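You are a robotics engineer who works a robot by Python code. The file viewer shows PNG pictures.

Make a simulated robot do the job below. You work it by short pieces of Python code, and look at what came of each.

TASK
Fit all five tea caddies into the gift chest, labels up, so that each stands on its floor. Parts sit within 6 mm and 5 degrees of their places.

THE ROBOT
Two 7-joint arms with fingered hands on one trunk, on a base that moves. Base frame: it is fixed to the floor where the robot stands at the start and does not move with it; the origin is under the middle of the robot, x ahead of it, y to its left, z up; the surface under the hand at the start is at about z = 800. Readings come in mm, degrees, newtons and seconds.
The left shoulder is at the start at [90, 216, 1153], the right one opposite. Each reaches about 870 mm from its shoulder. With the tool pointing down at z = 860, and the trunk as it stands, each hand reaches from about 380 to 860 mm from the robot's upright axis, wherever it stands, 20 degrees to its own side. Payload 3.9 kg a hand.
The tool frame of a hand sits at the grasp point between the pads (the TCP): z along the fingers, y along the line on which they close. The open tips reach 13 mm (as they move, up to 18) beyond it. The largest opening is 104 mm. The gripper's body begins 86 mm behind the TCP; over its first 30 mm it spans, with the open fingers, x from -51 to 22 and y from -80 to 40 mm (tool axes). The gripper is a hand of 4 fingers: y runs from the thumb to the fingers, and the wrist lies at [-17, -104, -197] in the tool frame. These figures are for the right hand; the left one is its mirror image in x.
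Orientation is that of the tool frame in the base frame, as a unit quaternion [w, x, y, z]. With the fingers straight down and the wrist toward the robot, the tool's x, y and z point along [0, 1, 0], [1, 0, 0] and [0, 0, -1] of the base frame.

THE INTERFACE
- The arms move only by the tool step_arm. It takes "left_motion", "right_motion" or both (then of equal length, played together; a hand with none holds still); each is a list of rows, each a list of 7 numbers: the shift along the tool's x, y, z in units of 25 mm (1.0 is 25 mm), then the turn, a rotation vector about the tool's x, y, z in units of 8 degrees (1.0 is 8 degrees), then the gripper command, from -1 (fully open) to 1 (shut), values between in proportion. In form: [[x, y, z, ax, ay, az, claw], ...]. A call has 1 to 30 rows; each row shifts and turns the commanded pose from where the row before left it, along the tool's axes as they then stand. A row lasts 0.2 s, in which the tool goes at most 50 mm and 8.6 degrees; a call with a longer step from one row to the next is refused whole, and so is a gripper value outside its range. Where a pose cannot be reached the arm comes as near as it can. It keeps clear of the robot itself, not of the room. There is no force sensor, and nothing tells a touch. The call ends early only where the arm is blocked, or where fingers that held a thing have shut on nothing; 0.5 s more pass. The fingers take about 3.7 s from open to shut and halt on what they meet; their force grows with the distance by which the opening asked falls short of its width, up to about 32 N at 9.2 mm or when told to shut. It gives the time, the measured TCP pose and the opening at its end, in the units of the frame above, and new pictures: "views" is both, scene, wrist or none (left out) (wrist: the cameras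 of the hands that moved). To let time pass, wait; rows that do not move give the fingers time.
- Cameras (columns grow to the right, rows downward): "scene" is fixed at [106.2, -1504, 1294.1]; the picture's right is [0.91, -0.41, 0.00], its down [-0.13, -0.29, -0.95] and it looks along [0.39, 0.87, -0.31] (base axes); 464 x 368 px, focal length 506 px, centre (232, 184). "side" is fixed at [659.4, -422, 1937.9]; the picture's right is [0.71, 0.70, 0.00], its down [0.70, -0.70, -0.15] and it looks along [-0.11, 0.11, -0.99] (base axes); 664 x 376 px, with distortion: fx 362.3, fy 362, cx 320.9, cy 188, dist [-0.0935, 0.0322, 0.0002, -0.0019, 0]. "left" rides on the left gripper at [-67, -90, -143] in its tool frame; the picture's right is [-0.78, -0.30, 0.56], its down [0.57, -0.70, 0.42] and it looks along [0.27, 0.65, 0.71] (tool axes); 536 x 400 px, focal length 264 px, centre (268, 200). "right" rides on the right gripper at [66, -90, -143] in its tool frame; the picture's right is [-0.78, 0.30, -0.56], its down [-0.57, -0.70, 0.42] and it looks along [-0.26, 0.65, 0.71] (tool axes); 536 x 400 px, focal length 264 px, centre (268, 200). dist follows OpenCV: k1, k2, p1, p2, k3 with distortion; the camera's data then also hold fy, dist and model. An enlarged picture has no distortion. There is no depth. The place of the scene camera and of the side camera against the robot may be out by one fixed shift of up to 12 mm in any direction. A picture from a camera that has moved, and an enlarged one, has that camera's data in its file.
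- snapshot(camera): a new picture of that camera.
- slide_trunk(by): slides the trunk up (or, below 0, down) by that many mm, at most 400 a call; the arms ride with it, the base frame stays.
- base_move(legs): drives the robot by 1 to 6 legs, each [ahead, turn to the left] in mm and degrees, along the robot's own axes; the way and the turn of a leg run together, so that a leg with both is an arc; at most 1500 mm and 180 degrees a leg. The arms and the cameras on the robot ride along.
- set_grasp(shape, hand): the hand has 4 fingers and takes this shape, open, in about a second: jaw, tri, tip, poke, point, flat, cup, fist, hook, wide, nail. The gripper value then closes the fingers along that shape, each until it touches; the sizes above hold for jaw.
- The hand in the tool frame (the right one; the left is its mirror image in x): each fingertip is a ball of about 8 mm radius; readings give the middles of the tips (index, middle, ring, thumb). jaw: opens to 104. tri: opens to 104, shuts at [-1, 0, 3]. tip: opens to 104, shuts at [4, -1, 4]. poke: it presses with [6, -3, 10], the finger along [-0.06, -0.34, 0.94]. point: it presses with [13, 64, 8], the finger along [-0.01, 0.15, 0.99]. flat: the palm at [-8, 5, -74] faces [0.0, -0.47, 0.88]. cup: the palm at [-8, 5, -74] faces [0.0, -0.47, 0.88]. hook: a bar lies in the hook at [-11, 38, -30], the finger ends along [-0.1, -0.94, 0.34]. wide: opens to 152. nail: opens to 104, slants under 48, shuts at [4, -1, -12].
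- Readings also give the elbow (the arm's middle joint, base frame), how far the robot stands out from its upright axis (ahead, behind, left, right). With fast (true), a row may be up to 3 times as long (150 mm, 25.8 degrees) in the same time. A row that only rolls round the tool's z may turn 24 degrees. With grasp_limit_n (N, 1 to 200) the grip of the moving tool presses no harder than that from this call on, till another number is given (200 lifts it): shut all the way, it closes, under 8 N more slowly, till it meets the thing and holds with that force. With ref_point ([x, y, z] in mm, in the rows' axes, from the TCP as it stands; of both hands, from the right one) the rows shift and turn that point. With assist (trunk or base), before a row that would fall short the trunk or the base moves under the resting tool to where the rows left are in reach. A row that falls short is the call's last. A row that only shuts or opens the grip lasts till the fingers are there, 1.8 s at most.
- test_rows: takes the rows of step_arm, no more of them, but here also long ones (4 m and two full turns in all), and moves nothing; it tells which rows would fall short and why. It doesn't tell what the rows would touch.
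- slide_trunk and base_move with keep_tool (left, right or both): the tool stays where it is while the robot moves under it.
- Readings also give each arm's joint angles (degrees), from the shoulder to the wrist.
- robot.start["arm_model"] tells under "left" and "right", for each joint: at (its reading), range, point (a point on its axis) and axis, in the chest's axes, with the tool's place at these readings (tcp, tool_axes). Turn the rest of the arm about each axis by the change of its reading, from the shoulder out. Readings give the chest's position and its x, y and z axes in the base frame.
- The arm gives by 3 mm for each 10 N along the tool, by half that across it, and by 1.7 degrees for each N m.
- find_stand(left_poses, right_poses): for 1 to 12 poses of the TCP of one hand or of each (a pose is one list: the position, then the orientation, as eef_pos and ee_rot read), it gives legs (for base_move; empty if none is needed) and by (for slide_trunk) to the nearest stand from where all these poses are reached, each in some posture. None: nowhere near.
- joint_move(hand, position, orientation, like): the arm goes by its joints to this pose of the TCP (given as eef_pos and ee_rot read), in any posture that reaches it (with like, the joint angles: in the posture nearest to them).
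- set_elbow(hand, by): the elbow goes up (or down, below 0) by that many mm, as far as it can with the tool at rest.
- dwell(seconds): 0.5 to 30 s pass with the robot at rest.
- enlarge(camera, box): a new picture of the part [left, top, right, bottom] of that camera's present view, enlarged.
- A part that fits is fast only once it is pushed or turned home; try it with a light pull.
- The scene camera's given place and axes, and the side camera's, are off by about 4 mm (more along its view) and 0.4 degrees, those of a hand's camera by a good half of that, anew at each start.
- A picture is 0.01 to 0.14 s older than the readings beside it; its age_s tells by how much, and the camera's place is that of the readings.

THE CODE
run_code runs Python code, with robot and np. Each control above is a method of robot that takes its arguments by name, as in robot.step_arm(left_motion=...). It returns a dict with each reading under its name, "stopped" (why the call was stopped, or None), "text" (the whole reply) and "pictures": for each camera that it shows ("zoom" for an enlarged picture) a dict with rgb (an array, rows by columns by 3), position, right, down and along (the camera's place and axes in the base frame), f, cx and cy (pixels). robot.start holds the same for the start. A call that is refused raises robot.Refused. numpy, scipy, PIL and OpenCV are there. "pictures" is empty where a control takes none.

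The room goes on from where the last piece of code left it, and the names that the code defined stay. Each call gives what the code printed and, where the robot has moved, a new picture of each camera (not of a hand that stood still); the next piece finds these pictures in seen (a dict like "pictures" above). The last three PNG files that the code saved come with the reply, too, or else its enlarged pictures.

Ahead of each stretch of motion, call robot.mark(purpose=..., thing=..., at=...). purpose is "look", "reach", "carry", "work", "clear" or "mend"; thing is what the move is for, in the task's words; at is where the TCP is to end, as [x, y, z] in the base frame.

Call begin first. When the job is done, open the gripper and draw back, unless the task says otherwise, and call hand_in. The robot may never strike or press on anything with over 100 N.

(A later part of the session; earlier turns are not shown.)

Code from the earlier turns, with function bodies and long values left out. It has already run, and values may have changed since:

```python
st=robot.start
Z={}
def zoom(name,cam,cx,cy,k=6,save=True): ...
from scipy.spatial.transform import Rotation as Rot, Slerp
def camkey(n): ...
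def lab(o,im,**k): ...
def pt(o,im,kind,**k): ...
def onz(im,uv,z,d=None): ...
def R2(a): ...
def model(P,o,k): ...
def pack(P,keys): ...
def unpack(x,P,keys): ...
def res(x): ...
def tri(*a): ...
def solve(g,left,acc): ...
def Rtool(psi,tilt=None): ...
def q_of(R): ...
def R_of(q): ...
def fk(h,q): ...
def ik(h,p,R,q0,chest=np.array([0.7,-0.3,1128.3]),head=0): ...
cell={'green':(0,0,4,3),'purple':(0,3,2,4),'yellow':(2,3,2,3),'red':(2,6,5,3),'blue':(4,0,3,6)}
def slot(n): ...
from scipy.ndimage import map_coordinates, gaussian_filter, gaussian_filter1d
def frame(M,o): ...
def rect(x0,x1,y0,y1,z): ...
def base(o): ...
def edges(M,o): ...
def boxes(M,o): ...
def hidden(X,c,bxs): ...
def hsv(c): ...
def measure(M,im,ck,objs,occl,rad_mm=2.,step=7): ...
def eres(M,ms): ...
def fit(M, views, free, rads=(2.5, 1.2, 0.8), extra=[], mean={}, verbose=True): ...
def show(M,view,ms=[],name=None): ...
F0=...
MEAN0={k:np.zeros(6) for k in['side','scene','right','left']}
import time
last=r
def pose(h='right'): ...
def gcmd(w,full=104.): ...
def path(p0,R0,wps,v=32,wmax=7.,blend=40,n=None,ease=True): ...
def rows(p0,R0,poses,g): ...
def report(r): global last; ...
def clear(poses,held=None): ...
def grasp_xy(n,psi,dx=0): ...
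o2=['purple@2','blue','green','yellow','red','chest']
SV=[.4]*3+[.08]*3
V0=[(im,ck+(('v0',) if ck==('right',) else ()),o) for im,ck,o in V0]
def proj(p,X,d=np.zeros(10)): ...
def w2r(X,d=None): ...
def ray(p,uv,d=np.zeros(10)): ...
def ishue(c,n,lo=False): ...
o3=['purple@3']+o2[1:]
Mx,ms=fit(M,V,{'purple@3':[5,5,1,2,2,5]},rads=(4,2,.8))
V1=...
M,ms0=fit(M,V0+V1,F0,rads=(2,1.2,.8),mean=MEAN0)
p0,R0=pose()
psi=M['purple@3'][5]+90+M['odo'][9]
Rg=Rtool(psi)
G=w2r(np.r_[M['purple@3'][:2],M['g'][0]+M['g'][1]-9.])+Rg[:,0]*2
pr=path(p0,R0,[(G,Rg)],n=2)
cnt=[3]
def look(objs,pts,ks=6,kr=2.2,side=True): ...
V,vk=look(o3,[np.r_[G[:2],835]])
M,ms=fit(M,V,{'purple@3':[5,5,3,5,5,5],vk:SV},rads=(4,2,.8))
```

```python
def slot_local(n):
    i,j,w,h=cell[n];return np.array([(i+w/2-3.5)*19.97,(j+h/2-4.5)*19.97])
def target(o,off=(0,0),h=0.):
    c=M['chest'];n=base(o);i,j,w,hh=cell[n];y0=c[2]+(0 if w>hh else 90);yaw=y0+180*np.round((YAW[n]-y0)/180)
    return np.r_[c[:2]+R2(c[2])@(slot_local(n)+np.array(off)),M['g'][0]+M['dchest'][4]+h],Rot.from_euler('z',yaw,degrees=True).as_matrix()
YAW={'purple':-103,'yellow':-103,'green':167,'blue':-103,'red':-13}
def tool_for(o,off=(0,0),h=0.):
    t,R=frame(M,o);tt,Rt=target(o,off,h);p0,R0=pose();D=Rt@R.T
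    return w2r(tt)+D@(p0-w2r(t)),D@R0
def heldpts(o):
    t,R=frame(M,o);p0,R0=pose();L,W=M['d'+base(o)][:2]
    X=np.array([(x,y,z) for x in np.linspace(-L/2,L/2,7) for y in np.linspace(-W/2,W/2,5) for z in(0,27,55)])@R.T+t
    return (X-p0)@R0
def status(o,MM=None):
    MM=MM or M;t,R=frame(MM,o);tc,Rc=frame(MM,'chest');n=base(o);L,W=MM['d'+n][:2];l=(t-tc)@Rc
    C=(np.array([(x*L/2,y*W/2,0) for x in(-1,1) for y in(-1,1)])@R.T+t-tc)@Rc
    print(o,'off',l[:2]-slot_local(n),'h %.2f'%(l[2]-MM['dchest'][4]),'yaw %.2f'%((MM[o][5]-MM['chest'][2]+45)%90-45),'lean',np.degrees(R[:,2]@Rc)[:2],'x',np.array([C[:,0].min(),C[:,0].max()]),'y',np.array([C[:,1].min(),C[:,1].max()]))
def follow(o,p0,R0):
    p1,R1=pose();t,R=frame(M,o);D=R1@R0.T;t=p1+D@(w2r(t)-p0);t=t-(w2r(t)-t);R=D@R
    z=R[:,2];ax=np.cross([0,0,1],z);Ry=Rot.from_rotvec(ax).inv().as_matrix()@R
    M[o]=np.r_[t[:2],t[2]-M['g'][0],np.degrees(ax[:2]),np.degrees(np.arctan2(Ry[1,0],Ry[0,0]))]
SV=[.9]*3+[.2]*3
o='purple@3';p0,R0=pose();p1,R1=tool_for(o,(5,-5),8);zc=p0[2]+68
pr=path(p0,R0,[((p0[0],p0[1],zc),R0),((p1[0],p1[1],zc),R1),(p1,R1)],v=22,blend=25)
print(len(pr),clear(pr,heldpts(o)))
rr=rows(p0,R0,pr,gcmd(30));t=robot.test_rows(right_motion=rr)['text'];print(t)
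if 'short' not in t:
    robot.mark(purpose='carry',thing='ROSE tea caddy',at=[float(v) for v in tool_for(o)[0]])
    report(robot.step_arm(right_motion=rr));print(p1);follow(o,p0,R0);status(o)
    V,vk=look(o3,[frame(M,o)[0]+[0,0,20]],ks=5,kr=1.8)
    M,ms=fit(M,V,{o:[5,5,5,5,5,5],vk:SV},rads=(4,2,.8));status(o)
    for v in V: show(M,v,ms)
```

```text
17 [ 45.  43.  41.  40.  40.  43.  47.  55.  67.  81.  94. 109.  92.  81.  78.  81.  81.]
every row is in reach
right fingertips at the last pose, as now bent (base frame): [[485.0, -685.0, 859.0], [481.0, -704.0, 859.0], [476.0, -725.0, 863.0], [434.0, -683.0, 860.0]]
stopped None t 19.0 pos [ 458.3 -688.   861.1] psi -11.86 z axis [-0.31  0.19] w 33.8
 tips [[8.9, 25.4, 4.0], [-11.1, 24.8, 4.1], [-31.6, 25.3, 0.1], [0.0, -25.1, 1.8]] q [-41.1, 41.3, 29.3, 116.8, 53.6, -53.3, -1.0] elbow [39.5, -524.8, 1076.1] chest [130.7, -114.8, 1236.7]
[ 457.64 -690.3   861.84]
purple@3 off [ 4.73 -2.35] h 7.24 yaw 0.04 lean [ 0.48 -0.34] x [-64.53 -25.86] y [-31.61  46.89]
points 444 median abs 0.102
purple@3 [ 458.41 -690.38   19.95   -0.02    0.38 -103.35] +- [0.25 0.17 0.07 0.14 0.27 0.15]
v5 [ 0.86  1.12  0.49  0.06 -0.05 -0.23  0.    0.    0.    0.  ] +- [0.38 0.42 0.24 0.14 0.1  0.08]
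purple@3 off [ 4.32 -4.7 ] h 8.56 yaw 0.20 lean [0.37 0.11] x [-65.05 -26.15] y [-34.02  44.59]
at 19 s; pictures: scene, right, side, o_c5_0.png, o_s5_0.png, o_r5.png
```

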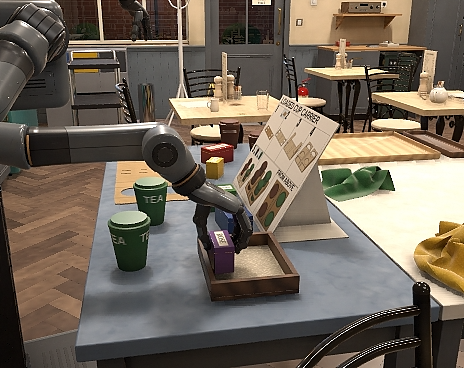

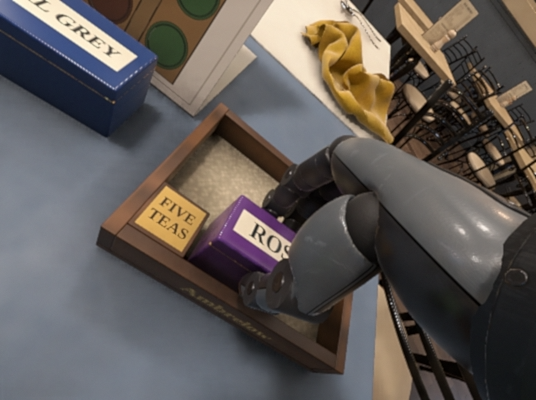

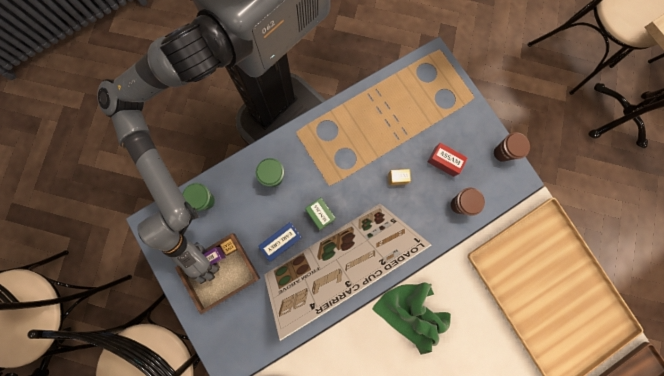

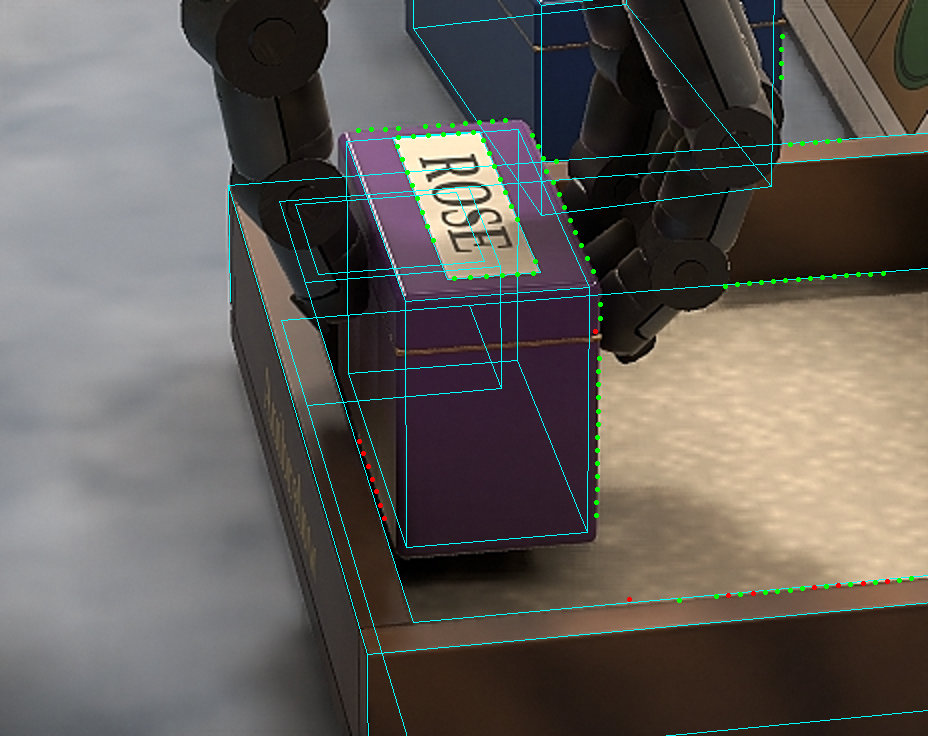

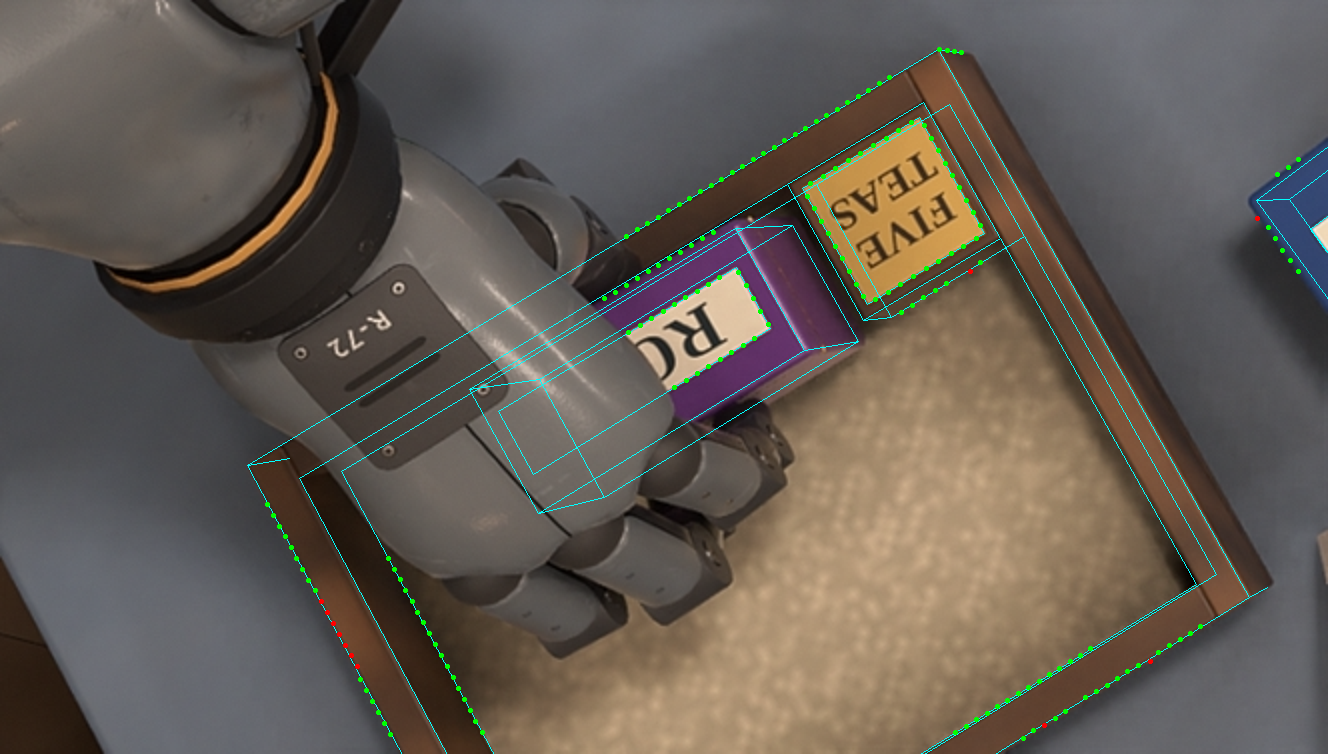

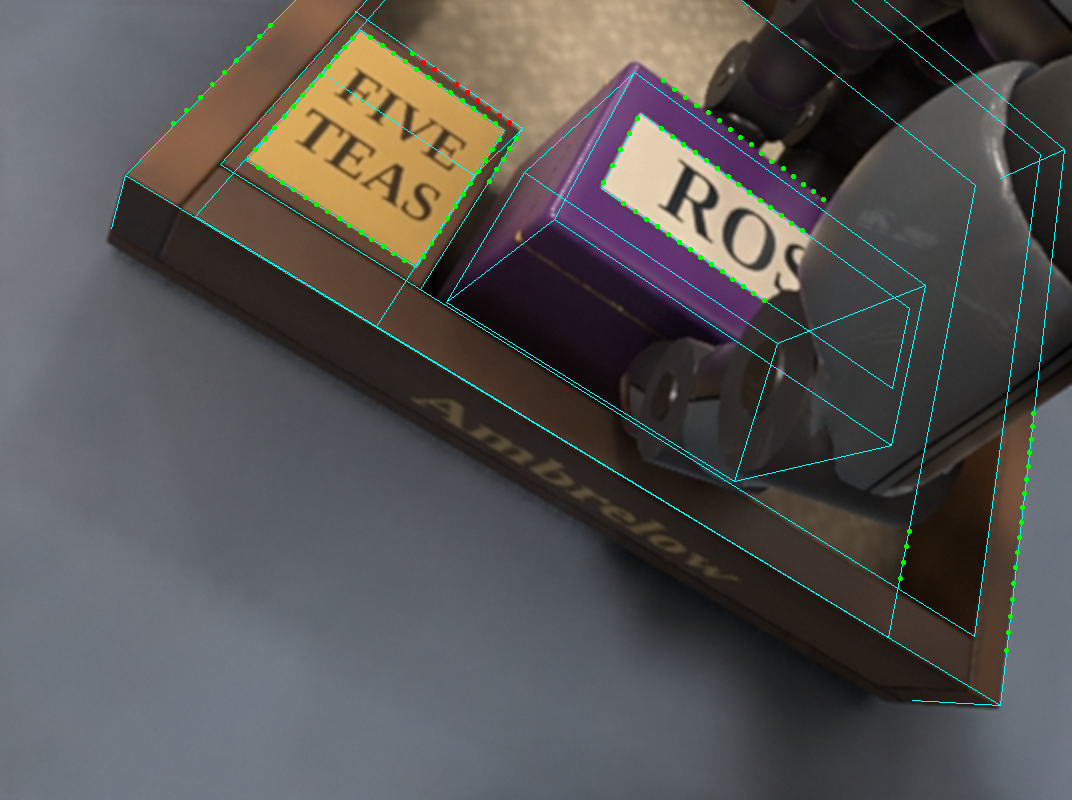

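```python
p0,R0=pose();p1,R1=tool_for(o,(-.9,.9),2.5);p2,R2_=tool_for(o,(-.9,.9),-0.1)
pr=path(p0,R0,[(p1,R1)],n=2)+[(p2,R1)]
report(robot.step_arm(right_motion=rows(p0,R0,pr,gcmd(30))));follow(o,p0,R0)
V,vk=look(o3,[frame(M,o)[0]+[0,0,20]],ks=5,kr=1.8)
M,ms=fit(M,V,{o:[5,5,5,5,5,5],vk:SV},rads=(3,1.5,.8));status(o)
show(M,V[0],ms)
```

```text
stopped None t 19.9 pos [ 454.5 -683.2  854.3] psi -11.93 z axis [ 0.16 -0.02] w 33.8
 tips [[8.9, 25.4, 4.0], [-11.1, 24.8, 4.1], [-31.6, 25.3, 0.1], [0.0, -25.1, 1.8]] q [-41.9, 39.7, 28.3, 117.5, 52.0, -51.9, -1.1] elbow [36.8, -519.1, 1074.8] chest [130.8, -114.9, 1236.7]
points 412 median abs 0.13
purple@3 [ 454.93 -682.01   11.07    2.     -0.1  -102.8 ] +- [0.28 0.17 0.07 0.15 0.32 0.2 ]
v6 [ 1.55  1.24 -0.04  0.19  0.04  0.01  0.    0.    0.    0.  ] +- [0.42 0.43 0.29 0.14 0.12 0.09]
purple@3 off [-1.02  2.62] h -0.32 yaw 0.76 lean [ 0.37 -1.96] x [-70.77 -31.13] y [-26.87  52.07]
at 20 s; pictures: scene, right, side, o_c6_0.png
```

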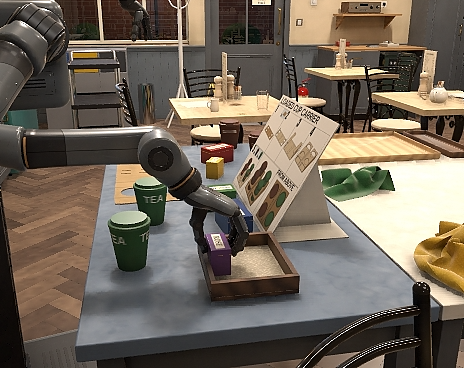

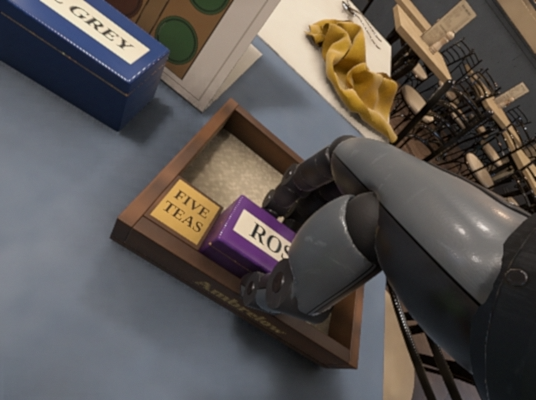

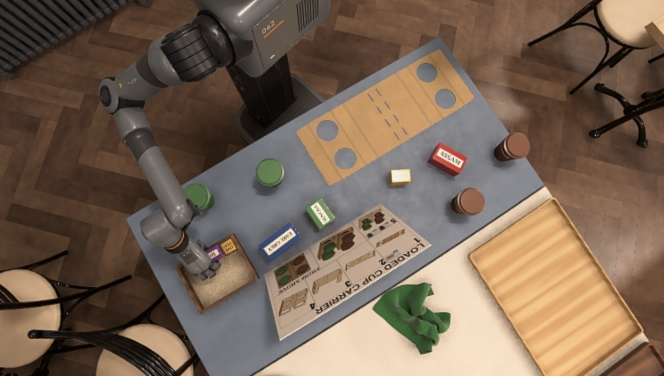

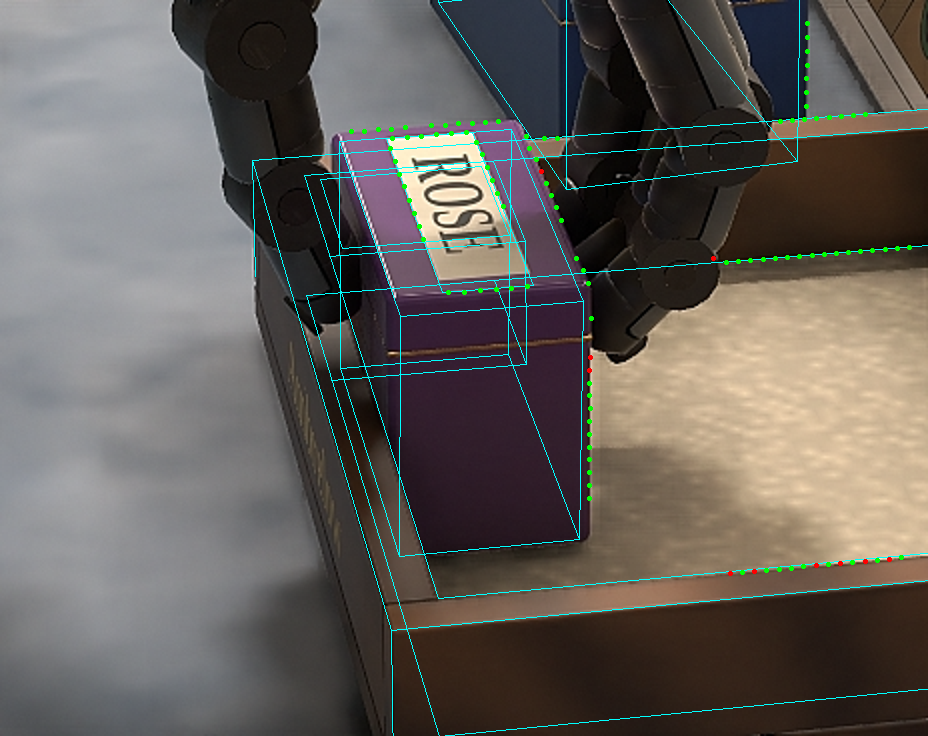

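```python
def okfun(k,n,ci,co):
    hi=hsv(ci);ho=hsv(co);wood=lambda h:(h[:,0]>5)&(h[:,0]<38)&(h[:,1]>.3)
    if k=='lab': return ishue(co,n)&(hi[:,1]<.4)&(ci.min(1)>co.min(1)+20)&(ci[:,1]>ci[:,2]+2)&(ci[:,0]>ci[:,1]*.97)&(ci[:,0]<ci[:,1]*1.22)
    if k=='sil': return ishue(ci,n)&~ishue(co,n)
    if k=='clab': return (hi[:,2]>ho[:,2]*1.3)&(hi[:,1]>.4)&wood(ho)
    if k=='ot': return (wood(hi)&(co[:,2]>co[:,0]*.97))|(wood(ho)&(ci[:,2]>ci[:,0]*.97))
    fl=lambda h,w:(h[:,0]>28)&(h[:,0]<50)&(h[:,1]<.48)&(h[:,1]>.15)&wood(w)&(h[:,2]>w[:,2]*1.15)
    return fl(hi,ho)|fl(ho,hi)
def measure(M,im,ck,objs,occl,rad_mm=2.,step=6):
    p=Z[im]
    if 'sm' not in p: p['sm']=gaussian_filter(p['rgb'].astype(float),(.8,.8,0))
    I=p['sm'];Hh,Ww=I.shape[:2];d=sum(M[k] for k in ck);out=[]
    for o in objs:
        E,K=edges(M,o);bxs=sum([boxes(M,b) for b in occl if b!=o or o=='chest'],[])
        if o!='chest': hull=proj(p,E[4:].reshape(-1,3),d)
        for e,(AB,k) in enumerate(zip(E,K)):
            if ((AB-p['position'])@p['along']).min()<30: continue
            ab=proj(p,AB,d);ln=np.linalg.norm(ab[1]-ab[0])
            if ln<12: continue
            tv=(ab[1]-ab[0])/ln;nv=np.array([-tv[1],tv[0]]);sg=1
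            if k=='sil':
                s=(hull-ab[0])@nv
                if s.max()<.01: sg=1
                elif s.min()>-.01: sg=-1
                else: continue
            elif k in('lab','clab'):
                c=proj(p,E[e//4*4:e//4*4+4,0].mean(0),d)[0];sg=-1 if (c-ab[0])@nv>0 else 1
            nv=nv*sg
            ts=np.linspace(.07,.93,int(min(70,max(4,ln/step))));X=AB[0]+ts[:,None]*(AB[1]-AB[0])
            X=X[~hidden(X,p['position'],bxs)]
            if not len(X): continue
            uv=proj(p,X,d);ok=(uv[:,0]>8)&(uv[:,0]<Ww-8)&(uv[:,1]>8)&(uv[:,1]<Hh-8);X=X[ok];uv=uv[ok]
            if not len(X): continue
            N=np.cross(AB[0]-p['position'],AB[1]-p['position']);N/=np.linalg.norm(N)
            sc=np.abs((proj(p,X+N,d)-uv)@nv)
            if k=='sil': uv=uv+nv*(M['g'][2]*sc)[:,None]
            r=max(2.,rad_mm*sc.mean());ss=np.arange(-r-4,r+4.01,.5)
            G=uv[:,None,None]+ss[None,:,None,None]*nv+np.array([-2,0,2.])[None,None,:,None]*tv
            C=np.stack([map_coordinates(I[...,c],[G[...,1]-.5,G[...,0]-.5],order=1,mode='nearest').mean(2) for c in range(3)],-1)
            g=np.linalg.norm(np.gradient(C,.5,axis=1),axis=2);pts=[];scs=[]
            for i in range(len(X)):
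                js=np.array([j for j in range(8,len(ss)-8) if g[i,j]>=g[i,j-1] and g[i,j]>g[i,j+1] and g[i,j]>4],int)
                if not len(js): continue
                js=js[okfun(k,base(o),C[i,js-7],C[i,js+7])]
                if not len(js): continue
                j=js[np.argmax(g[i,js])];a,b,c=g[i,j-1:j+2];s=ss[j]+.25*(a-c)/(a-2*b+c)
                pts.append(uv[i]+s*nv);scs.append(sc[i])
            if len(pts)>=3: out.append((im,ck,o,e,k,sg,np.array(pts),np.array(scs)))
    return out
def follow(o,p0,R0,p1,R1):
    t,R=frame(M,o);D=R1@R0.T;t=p1+D@(w2r(t)-p0);t=t-(w2r(t)-t);R=D@R
    z=R[:,2];ax=np.cross([0,0,1],z);Ry=Rot.from_rotvec(ax).inv().as_matrix()@R
    M[o]=np.r_[t[:2],t[2]-M['g'][0],np.degrees(ax[:2]),np.degrees(np.arctan2(Ry[1,0],Ry[0,0]))]
tt,_=target(o,(-.9,.9));M[o]=np.r_[tt[:2],M['dchest'][4],0,0,M['chest'][2]-90];M[vk][:]=0
M,ms=fit(M,V,{o:[3,3,3,2,2,2],vk:SV},rads=(2.5,1.2,.8));status(o)
for v in V: show(M,v,ms)
```

```text
points 479 median abs 0.101
purple@3 [ 454.55 -683.56   11.97    0.32    0.12 -103.26] +- [0.27 0.36 0.2  0.38 0.3  0.18]
v6 [1.76 1.16 0.14 0.14 0.13 0.22 0.   0.   0.   0.  ] +- [0.41 0.42 0.27 0.14 0.12 0.09]
purple@3 off [-1.03  1.03] h 0.58 yaw 0.30 lean [ 0.19 -0.29] x [-70.48 -31.44] y [-28.33  50.35]
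at 20 s; pictures: o_c6_0.png, o_s6_0.png, o_r6.png
```

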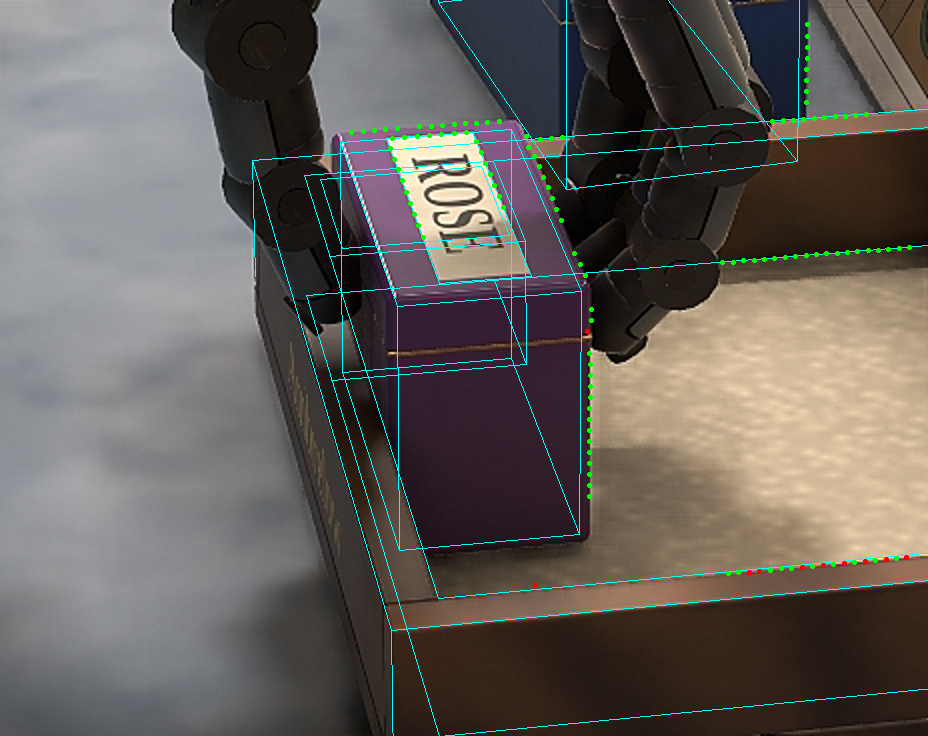

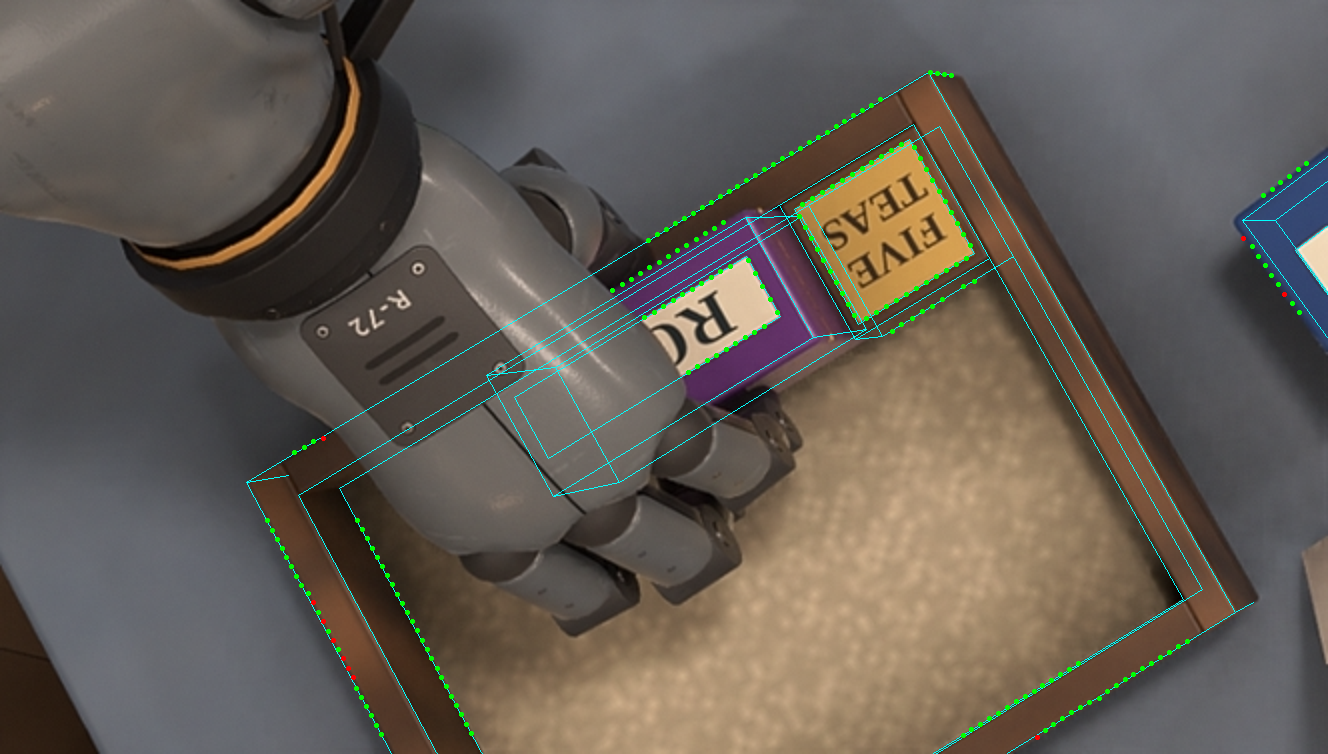

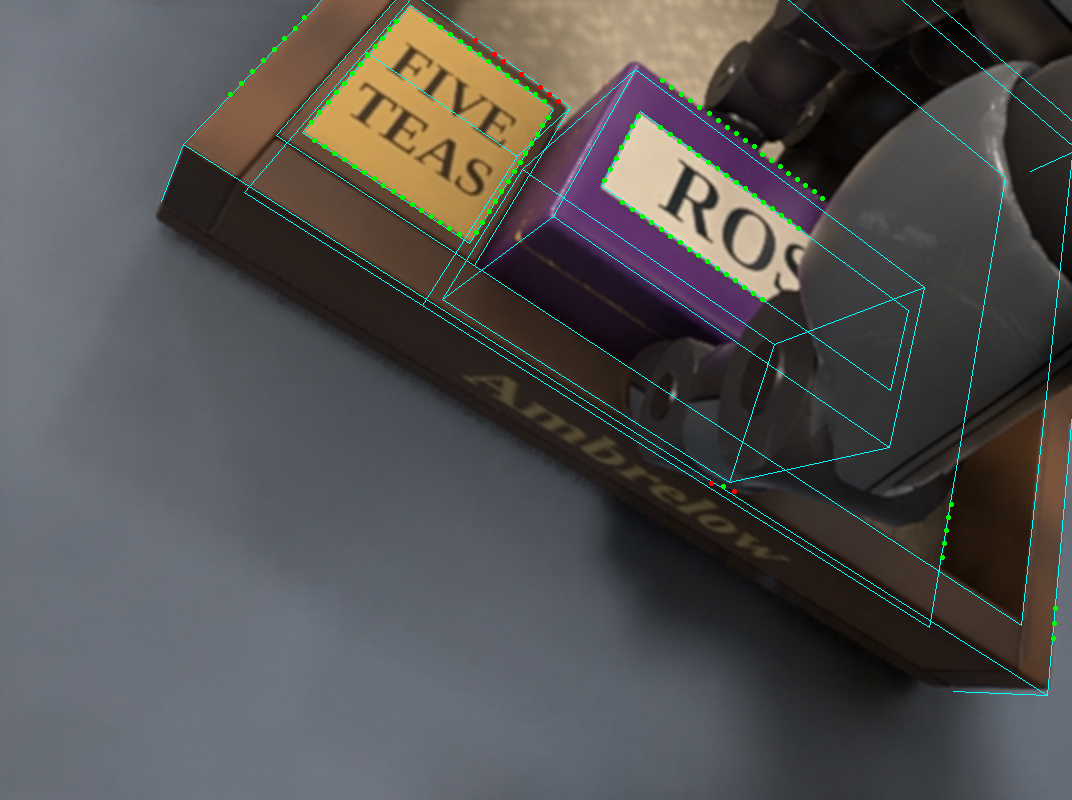

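```python
p0,R0=pose();psi=M['yellow'][5];Rg=Rtool(psi);G=w2r(np.r_[M['yellow'][:2],M['g'][0]+M['g'][1]-10])
sl=np.r_[target('yellow')[0][:2],854]
for ps in(76.4,-103.6):
    W=[(p0+[0,0,70],R0),(np.array([560,-430,950.]),Rtool(15)),(G+[0,0,80],Rg),(G,Rg),(G+[0,0,100],Rg),(np.array([560,-430,950.]),Rtool((psi+ps)/2)),(sl+[0,0,90],Rtool(ps)),(sl,Rtool(ps))]
    print(ps,robot.test_rows(right_motion=rows(p0,R0,W,0))['text'])
    q,e,pts=ik('right',sl,Rtool(ps),np.array(last['right_joint angles']),chest=np.array(last['chest position']));print(q.round(),e,pts[3])
    print(clear(path(p0,R0,W)))
```

```text
76.4 every row is in reach
right fingertips at the last pose, as now bent (base frame): [[489.0, -676.0, 850.0], [508.0, -681.0, 850.0], [529.0, -686.0, 854.0], [486.0, -727.0, 851.0]]
[  -3.   55.   23.   72.   87. -103.  -99.] 0.00654066767641528 [ 216.35 -580.58 1077.84]
[ 74.  71.  72.  73.  74.  80.  93.  90.  86.  83.  80.  76.  72.  67.  62.  58.  54.  50.  46.  51.  72.  99.  97.  90.  87.  88.  91. 100. 111.  90.  72.
  62.  65.  69.  74.  79.  84.  89.  93.  96.  97.  98. 100. 101. 102. 103. 106. 110. 106.  94.  85.  81.]
-103.6 every row is in reach
right fingertips at the last pose, as now bent (base frame): [[494.0, -729.0, 850.0], [475.0, -724.0, 850.0], [455.0, -719.0, 854.0], [498.0, -678.0, 851.0]]
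[ -8.  26.  16. 102. -10. -99.  86.] 0.003470351517657325 [ 185.42 -471.47  979.18]
[ 74.  71.  72.  73.  74.  80.  93.  90.  86.  83.  80.  76.  72.  67.  62.  58.  54.  50.  46.  51.  73.  99.  97.  90.  87.  88.  91. 100. 104.  75.  51.
  49.  52.  57.  62.  68.  74.  78.  73.  73.  77.  85.  89.  92.  99. 113. 134. 150. 146. 142. 128. 113. 102.  97.]
at 20 s; pictures: scene, side
```

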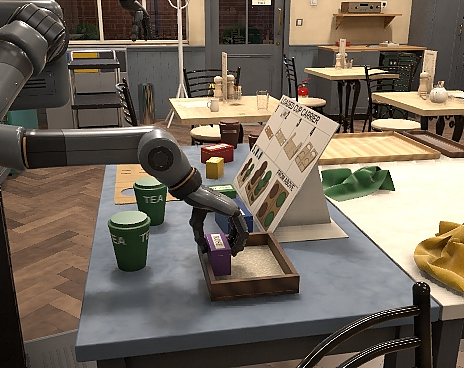

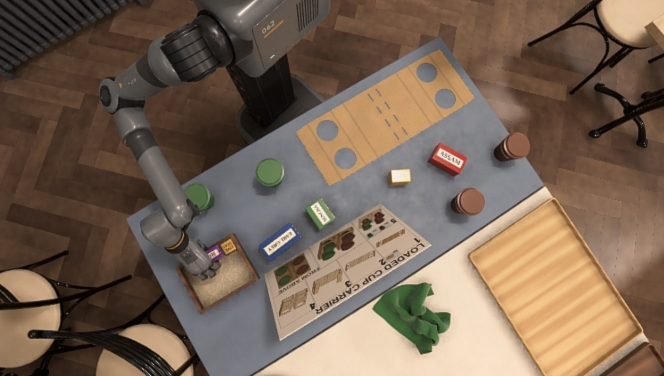

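```python
YAW['yellow']=76
p0,R0=pose();G=w2r(np.r_[M['yellow'][:2],M['g'][0]+M['g'][1]-10.5])+Rg[:,0]*-3
robot.mark(purpose='clear',thing='ROSE tea caddy',at=[float(v) for v in p0+[0,0,70]])
report(robot.step_arm(right_motion=[[0,0,.8/25,0,0,0,gcmd(30)],[0]*6+[gcmd(56)]]))
p0,R0=pose()
pr=path(p0,R0,[(p0+[0,0,85],R0),(G+[0,0,95],Rg),(G+[0,0,42],Rg)],v=34,blend=45)
print(len(pr),clear(pr))
robot.mark(purpose='reach',thing='CHAI tea caddy',at=[float(v) for v in G])
gs=np.r_[[gcmd(56)]*3,np.linspace(gcmd(56),gcmd(86),len(pr)-8),[gcmd(86)]*5]
report(robot.step_arm(right_motion=rows(p0,R0,pr,gs)));print(G)
V,vk=look(o3,[frame(M,'yellow')[0]+[0,0,30],frame(M,'purple@3')[0]+[0,0,20]],ks=5,kr=1.8)
M['purple@3'][2:5]=[M['dchest'][4],0,0]
M,ms=fit(M,V,{'purple@3':[3,3,1,0,0,2],'yellow':[5,5,0,0,0,5],vk:SV},rads=(2.5,1.2,.8));status('purple@3')
for v in V[2:]: show(M,v,ms)
```

```text
stopped None t 21.4 pos [ 454.3 -682.4  853.2] psi -11.86 z axis [ 0.16 -0.02] w 54.5
 tips [[10.3, 34.8, 3.9], [-11.2, 35.8, 3.9], [-32.4, 35.8, 0.8], [0.0, -35.4, 3.0]] q [-41.8, 39.6, 28.2, 117.4, 52.0, -51.8, -1.2] elbow [33.4, -519.8, 1075.0] chest [130.6, -114.7, 1236.7]
25 [ 73.  71.  73.  76.  76.  80.  90.  92.  87.  82.  78.  73.  69.  65.  61.  57.  54.  50.  47.  57.  82. 110.  93.  90.  89.]
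stopped None t 26.9 pos [ 690.1 -106.5  883.4] psi 48.16 z axis [0.04 0.11] w 86.9
 tips [[10.8, 51.1, 3.7], [-10.2, 51.1, 4.1], [-33.6, 50.6, 1.2], [-0.8, -51.9, 3.2]] q [32.4, 28.5, -46.6, 102.9, 37.1, -64.4, 11.0] elbow [384.5, -438.0, 1030.7] chest [130.0, -115.1, 1237.9]
[ 688.84 -106.82  842.6 ]
points 905 median abs 0.082
purple@3 [ 454.54 -684.45   11.03    0.      0.   -103.29] +- [0.04 0.07 0.06 0.12]
yellow [ 686.83 -104.53    0.      0.      0.     48.37] +- [0.17 0.25 0.2 ]
v7 [ 0.67 -0.09 -0.59 -0.   -0.   -0.    0.    0.    0.    0.  ] +- [0.45 0.49 0.4  0.13 0.13 0.15]
purple@3 off [-0.83  0.15] h -0.36 yaw 0.27 lean [0. 0.] x [-70.25 -31.26] y [-29.19  49.47]
at 27 s; pictures: scene, right, side, o_c7_1.png, o_s7_1.png, o_r7.png
```

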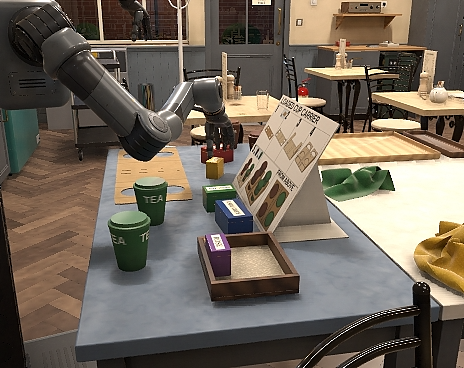

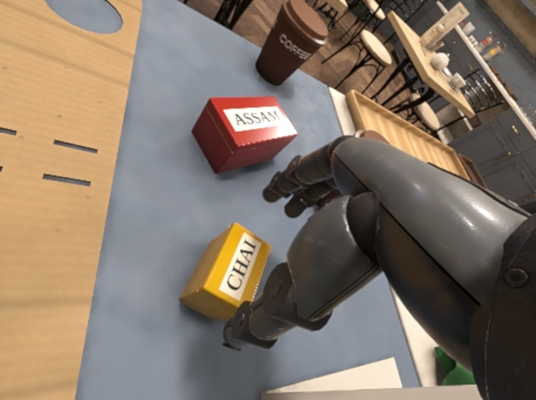

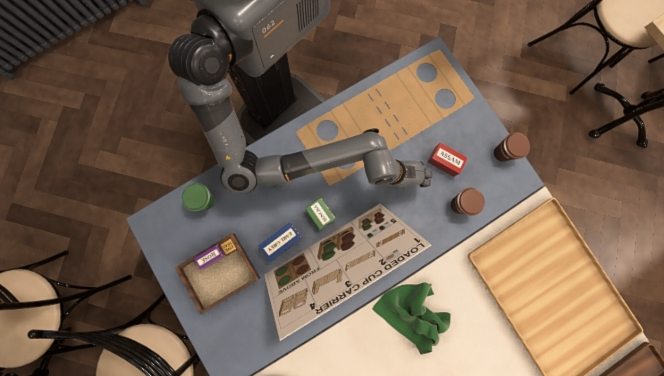

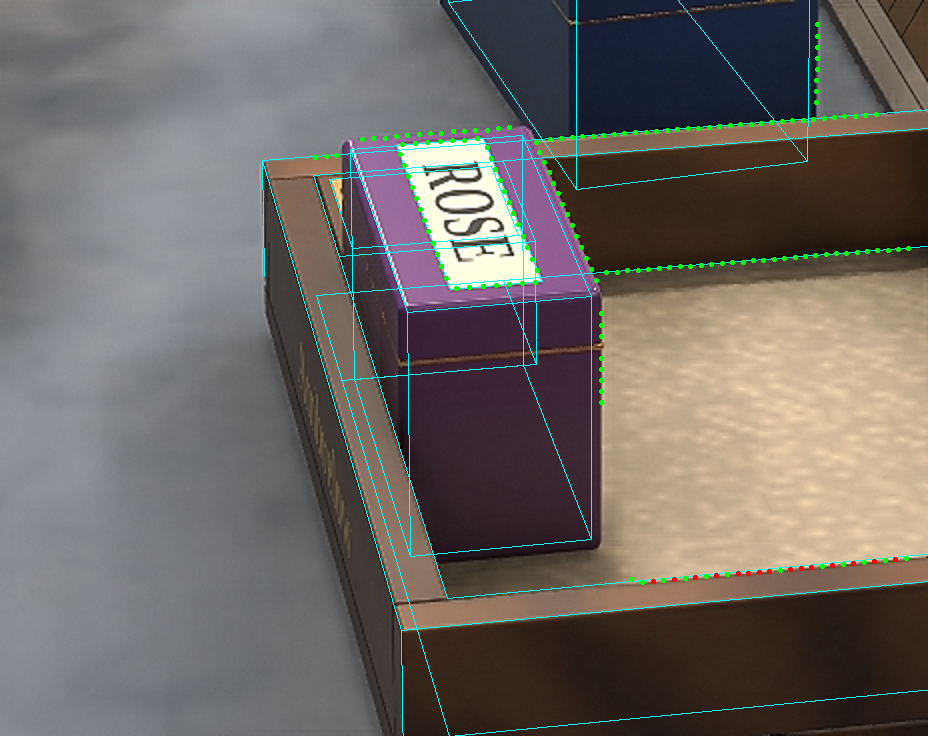

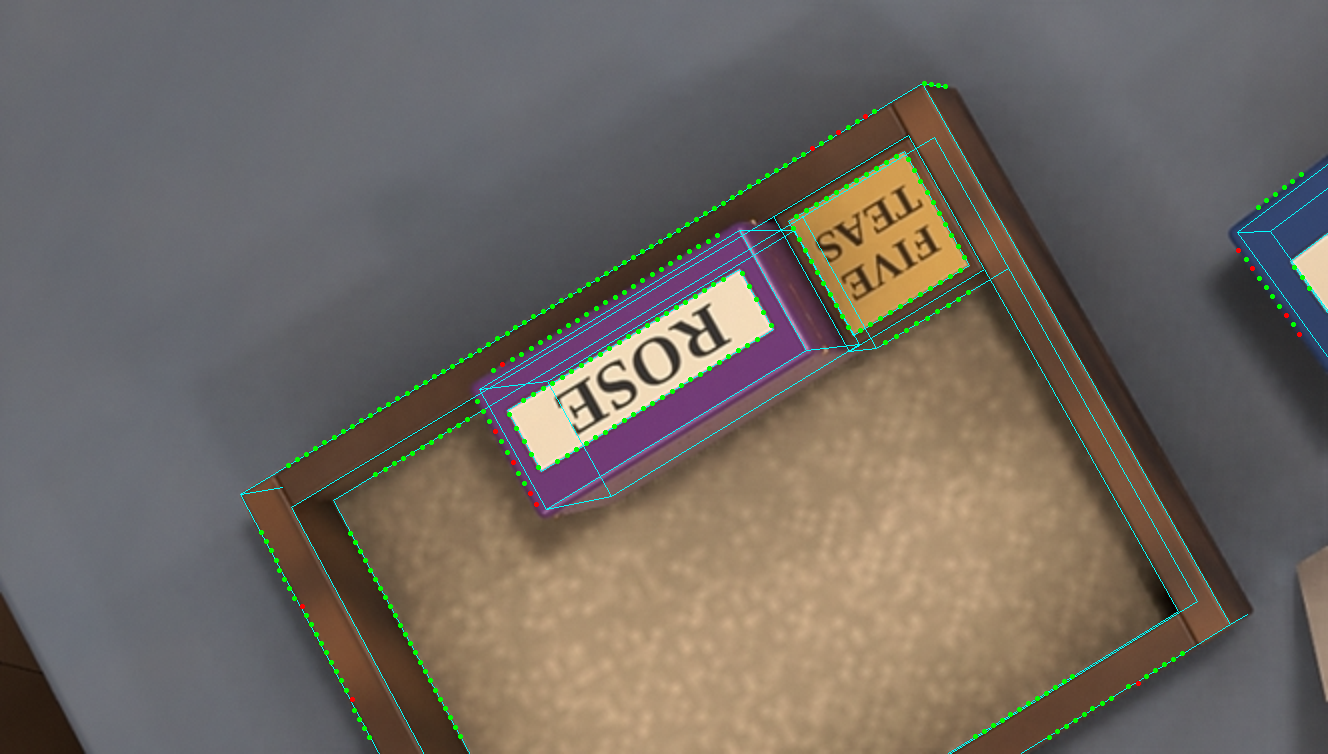

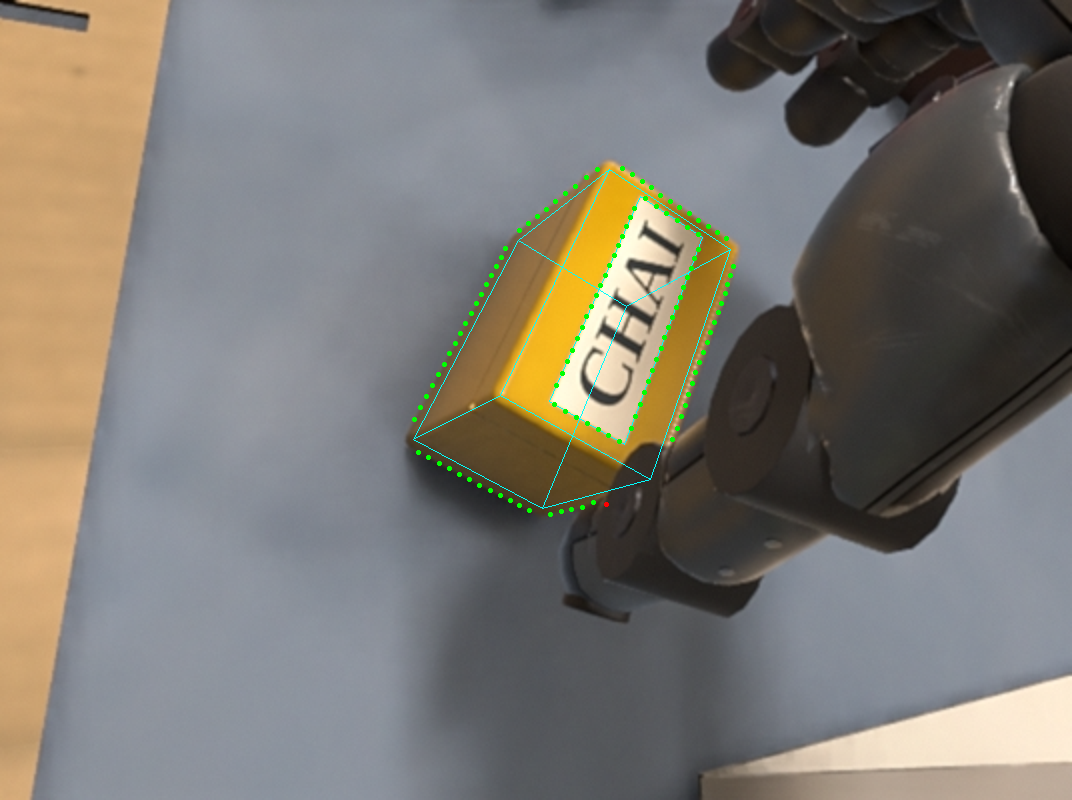

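```python
M['dchest'][4]=11.1
def vpose(vk):
    p=Z['r'+vk[1:]];R=np.array([p['right'],p['down'],p['along']]);p0,R0=pose();d=M[vk]
    D=R.T@Rot.from_rotvec(np.radians(d[3:6])).as_matrix().T@R;D=Rot.from_matrix(D).as_matrix()
    return p['position']+d[:3]@R+D@(p0-p['position']),D@R0
o='yellow';p0,R0=vpose(vk);Rg=Rtool(M[o][5]);G=w2r(np.r_[M[o][:2],M['g'][0]+M['g'][1]-11])+Rg[:,0]*-2.5+Rg[:,1]*-.7
pr=path(p0,R0,[(G,Rg)],v=16)
report(robot.step_arm(right_motion=rows(p0,R0,pr,gcmd(86))+[[0]*6+[gcmd(50)]]*2,grasp_limit_n=15));print(p0,G)
V,vk=look(o3,[frame(M,o)[0]+[0,0,40]],ks=6,kr=1.8)
M,ms=fit(M,V,{o:[5,5,1,2,2,5],vk:SV},rads=(3,1.5,.8))
for v in V: show(M,v,ms)
def inhand(o,vk):
    p,R=vpose(vk);t,Ro=frame(M,o);print('top centre in tool',(w2r(t+Ro[:,2]*M['g'][1])-p)@R,'up',np.degrees(Ro[:,2]@R)[:2],'yaw',np.degrees(np.arctan2(*(Ro[:,0]@R)[1::-1])).round(2))
inhand(o,vk)
```

```text
stopped None t 29.9 pos [ 688.9 -107.   841.3] psi 48.06 z axis [0.15 0.07] w 52.1
 tips [[10.2, 33.7, 4.2], [-10.2, 34.8, 4.0], [-31.9, 27.6, 1.9], [-0.7, -36.2, 2.7]] q [30.0, 27.4, -48.6, 98.5, 34.9, -59.0, 9.5] elbow [378.1, -435.5, 1021.5] chest [129.9, -115.3, 1237.9]
[ 690.26 -106.8   884.23] [ 687.91 -107.12  842.1 ]
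points 372 median abs 0.065
yellow [ 687.2  -105.27    0.36   -0.21    0.16   48.88] +- [0.38 0.89 0.29 0.21 0.19 0.22]
v8 [-0.18  0.75  0.87  0.04  0.03 -0.06  0.    0.    0.    0.  ] +- [0.52 0.67 0.66 0.16 0.15 0.18]
top centre in tool [  2.9    0.07 -13.31] up [0.   0.37] yaw 89.12
at 30 s; pictures: scene, right, side, o_c8_0.png, o_s8_0.png, o_r8.png
```

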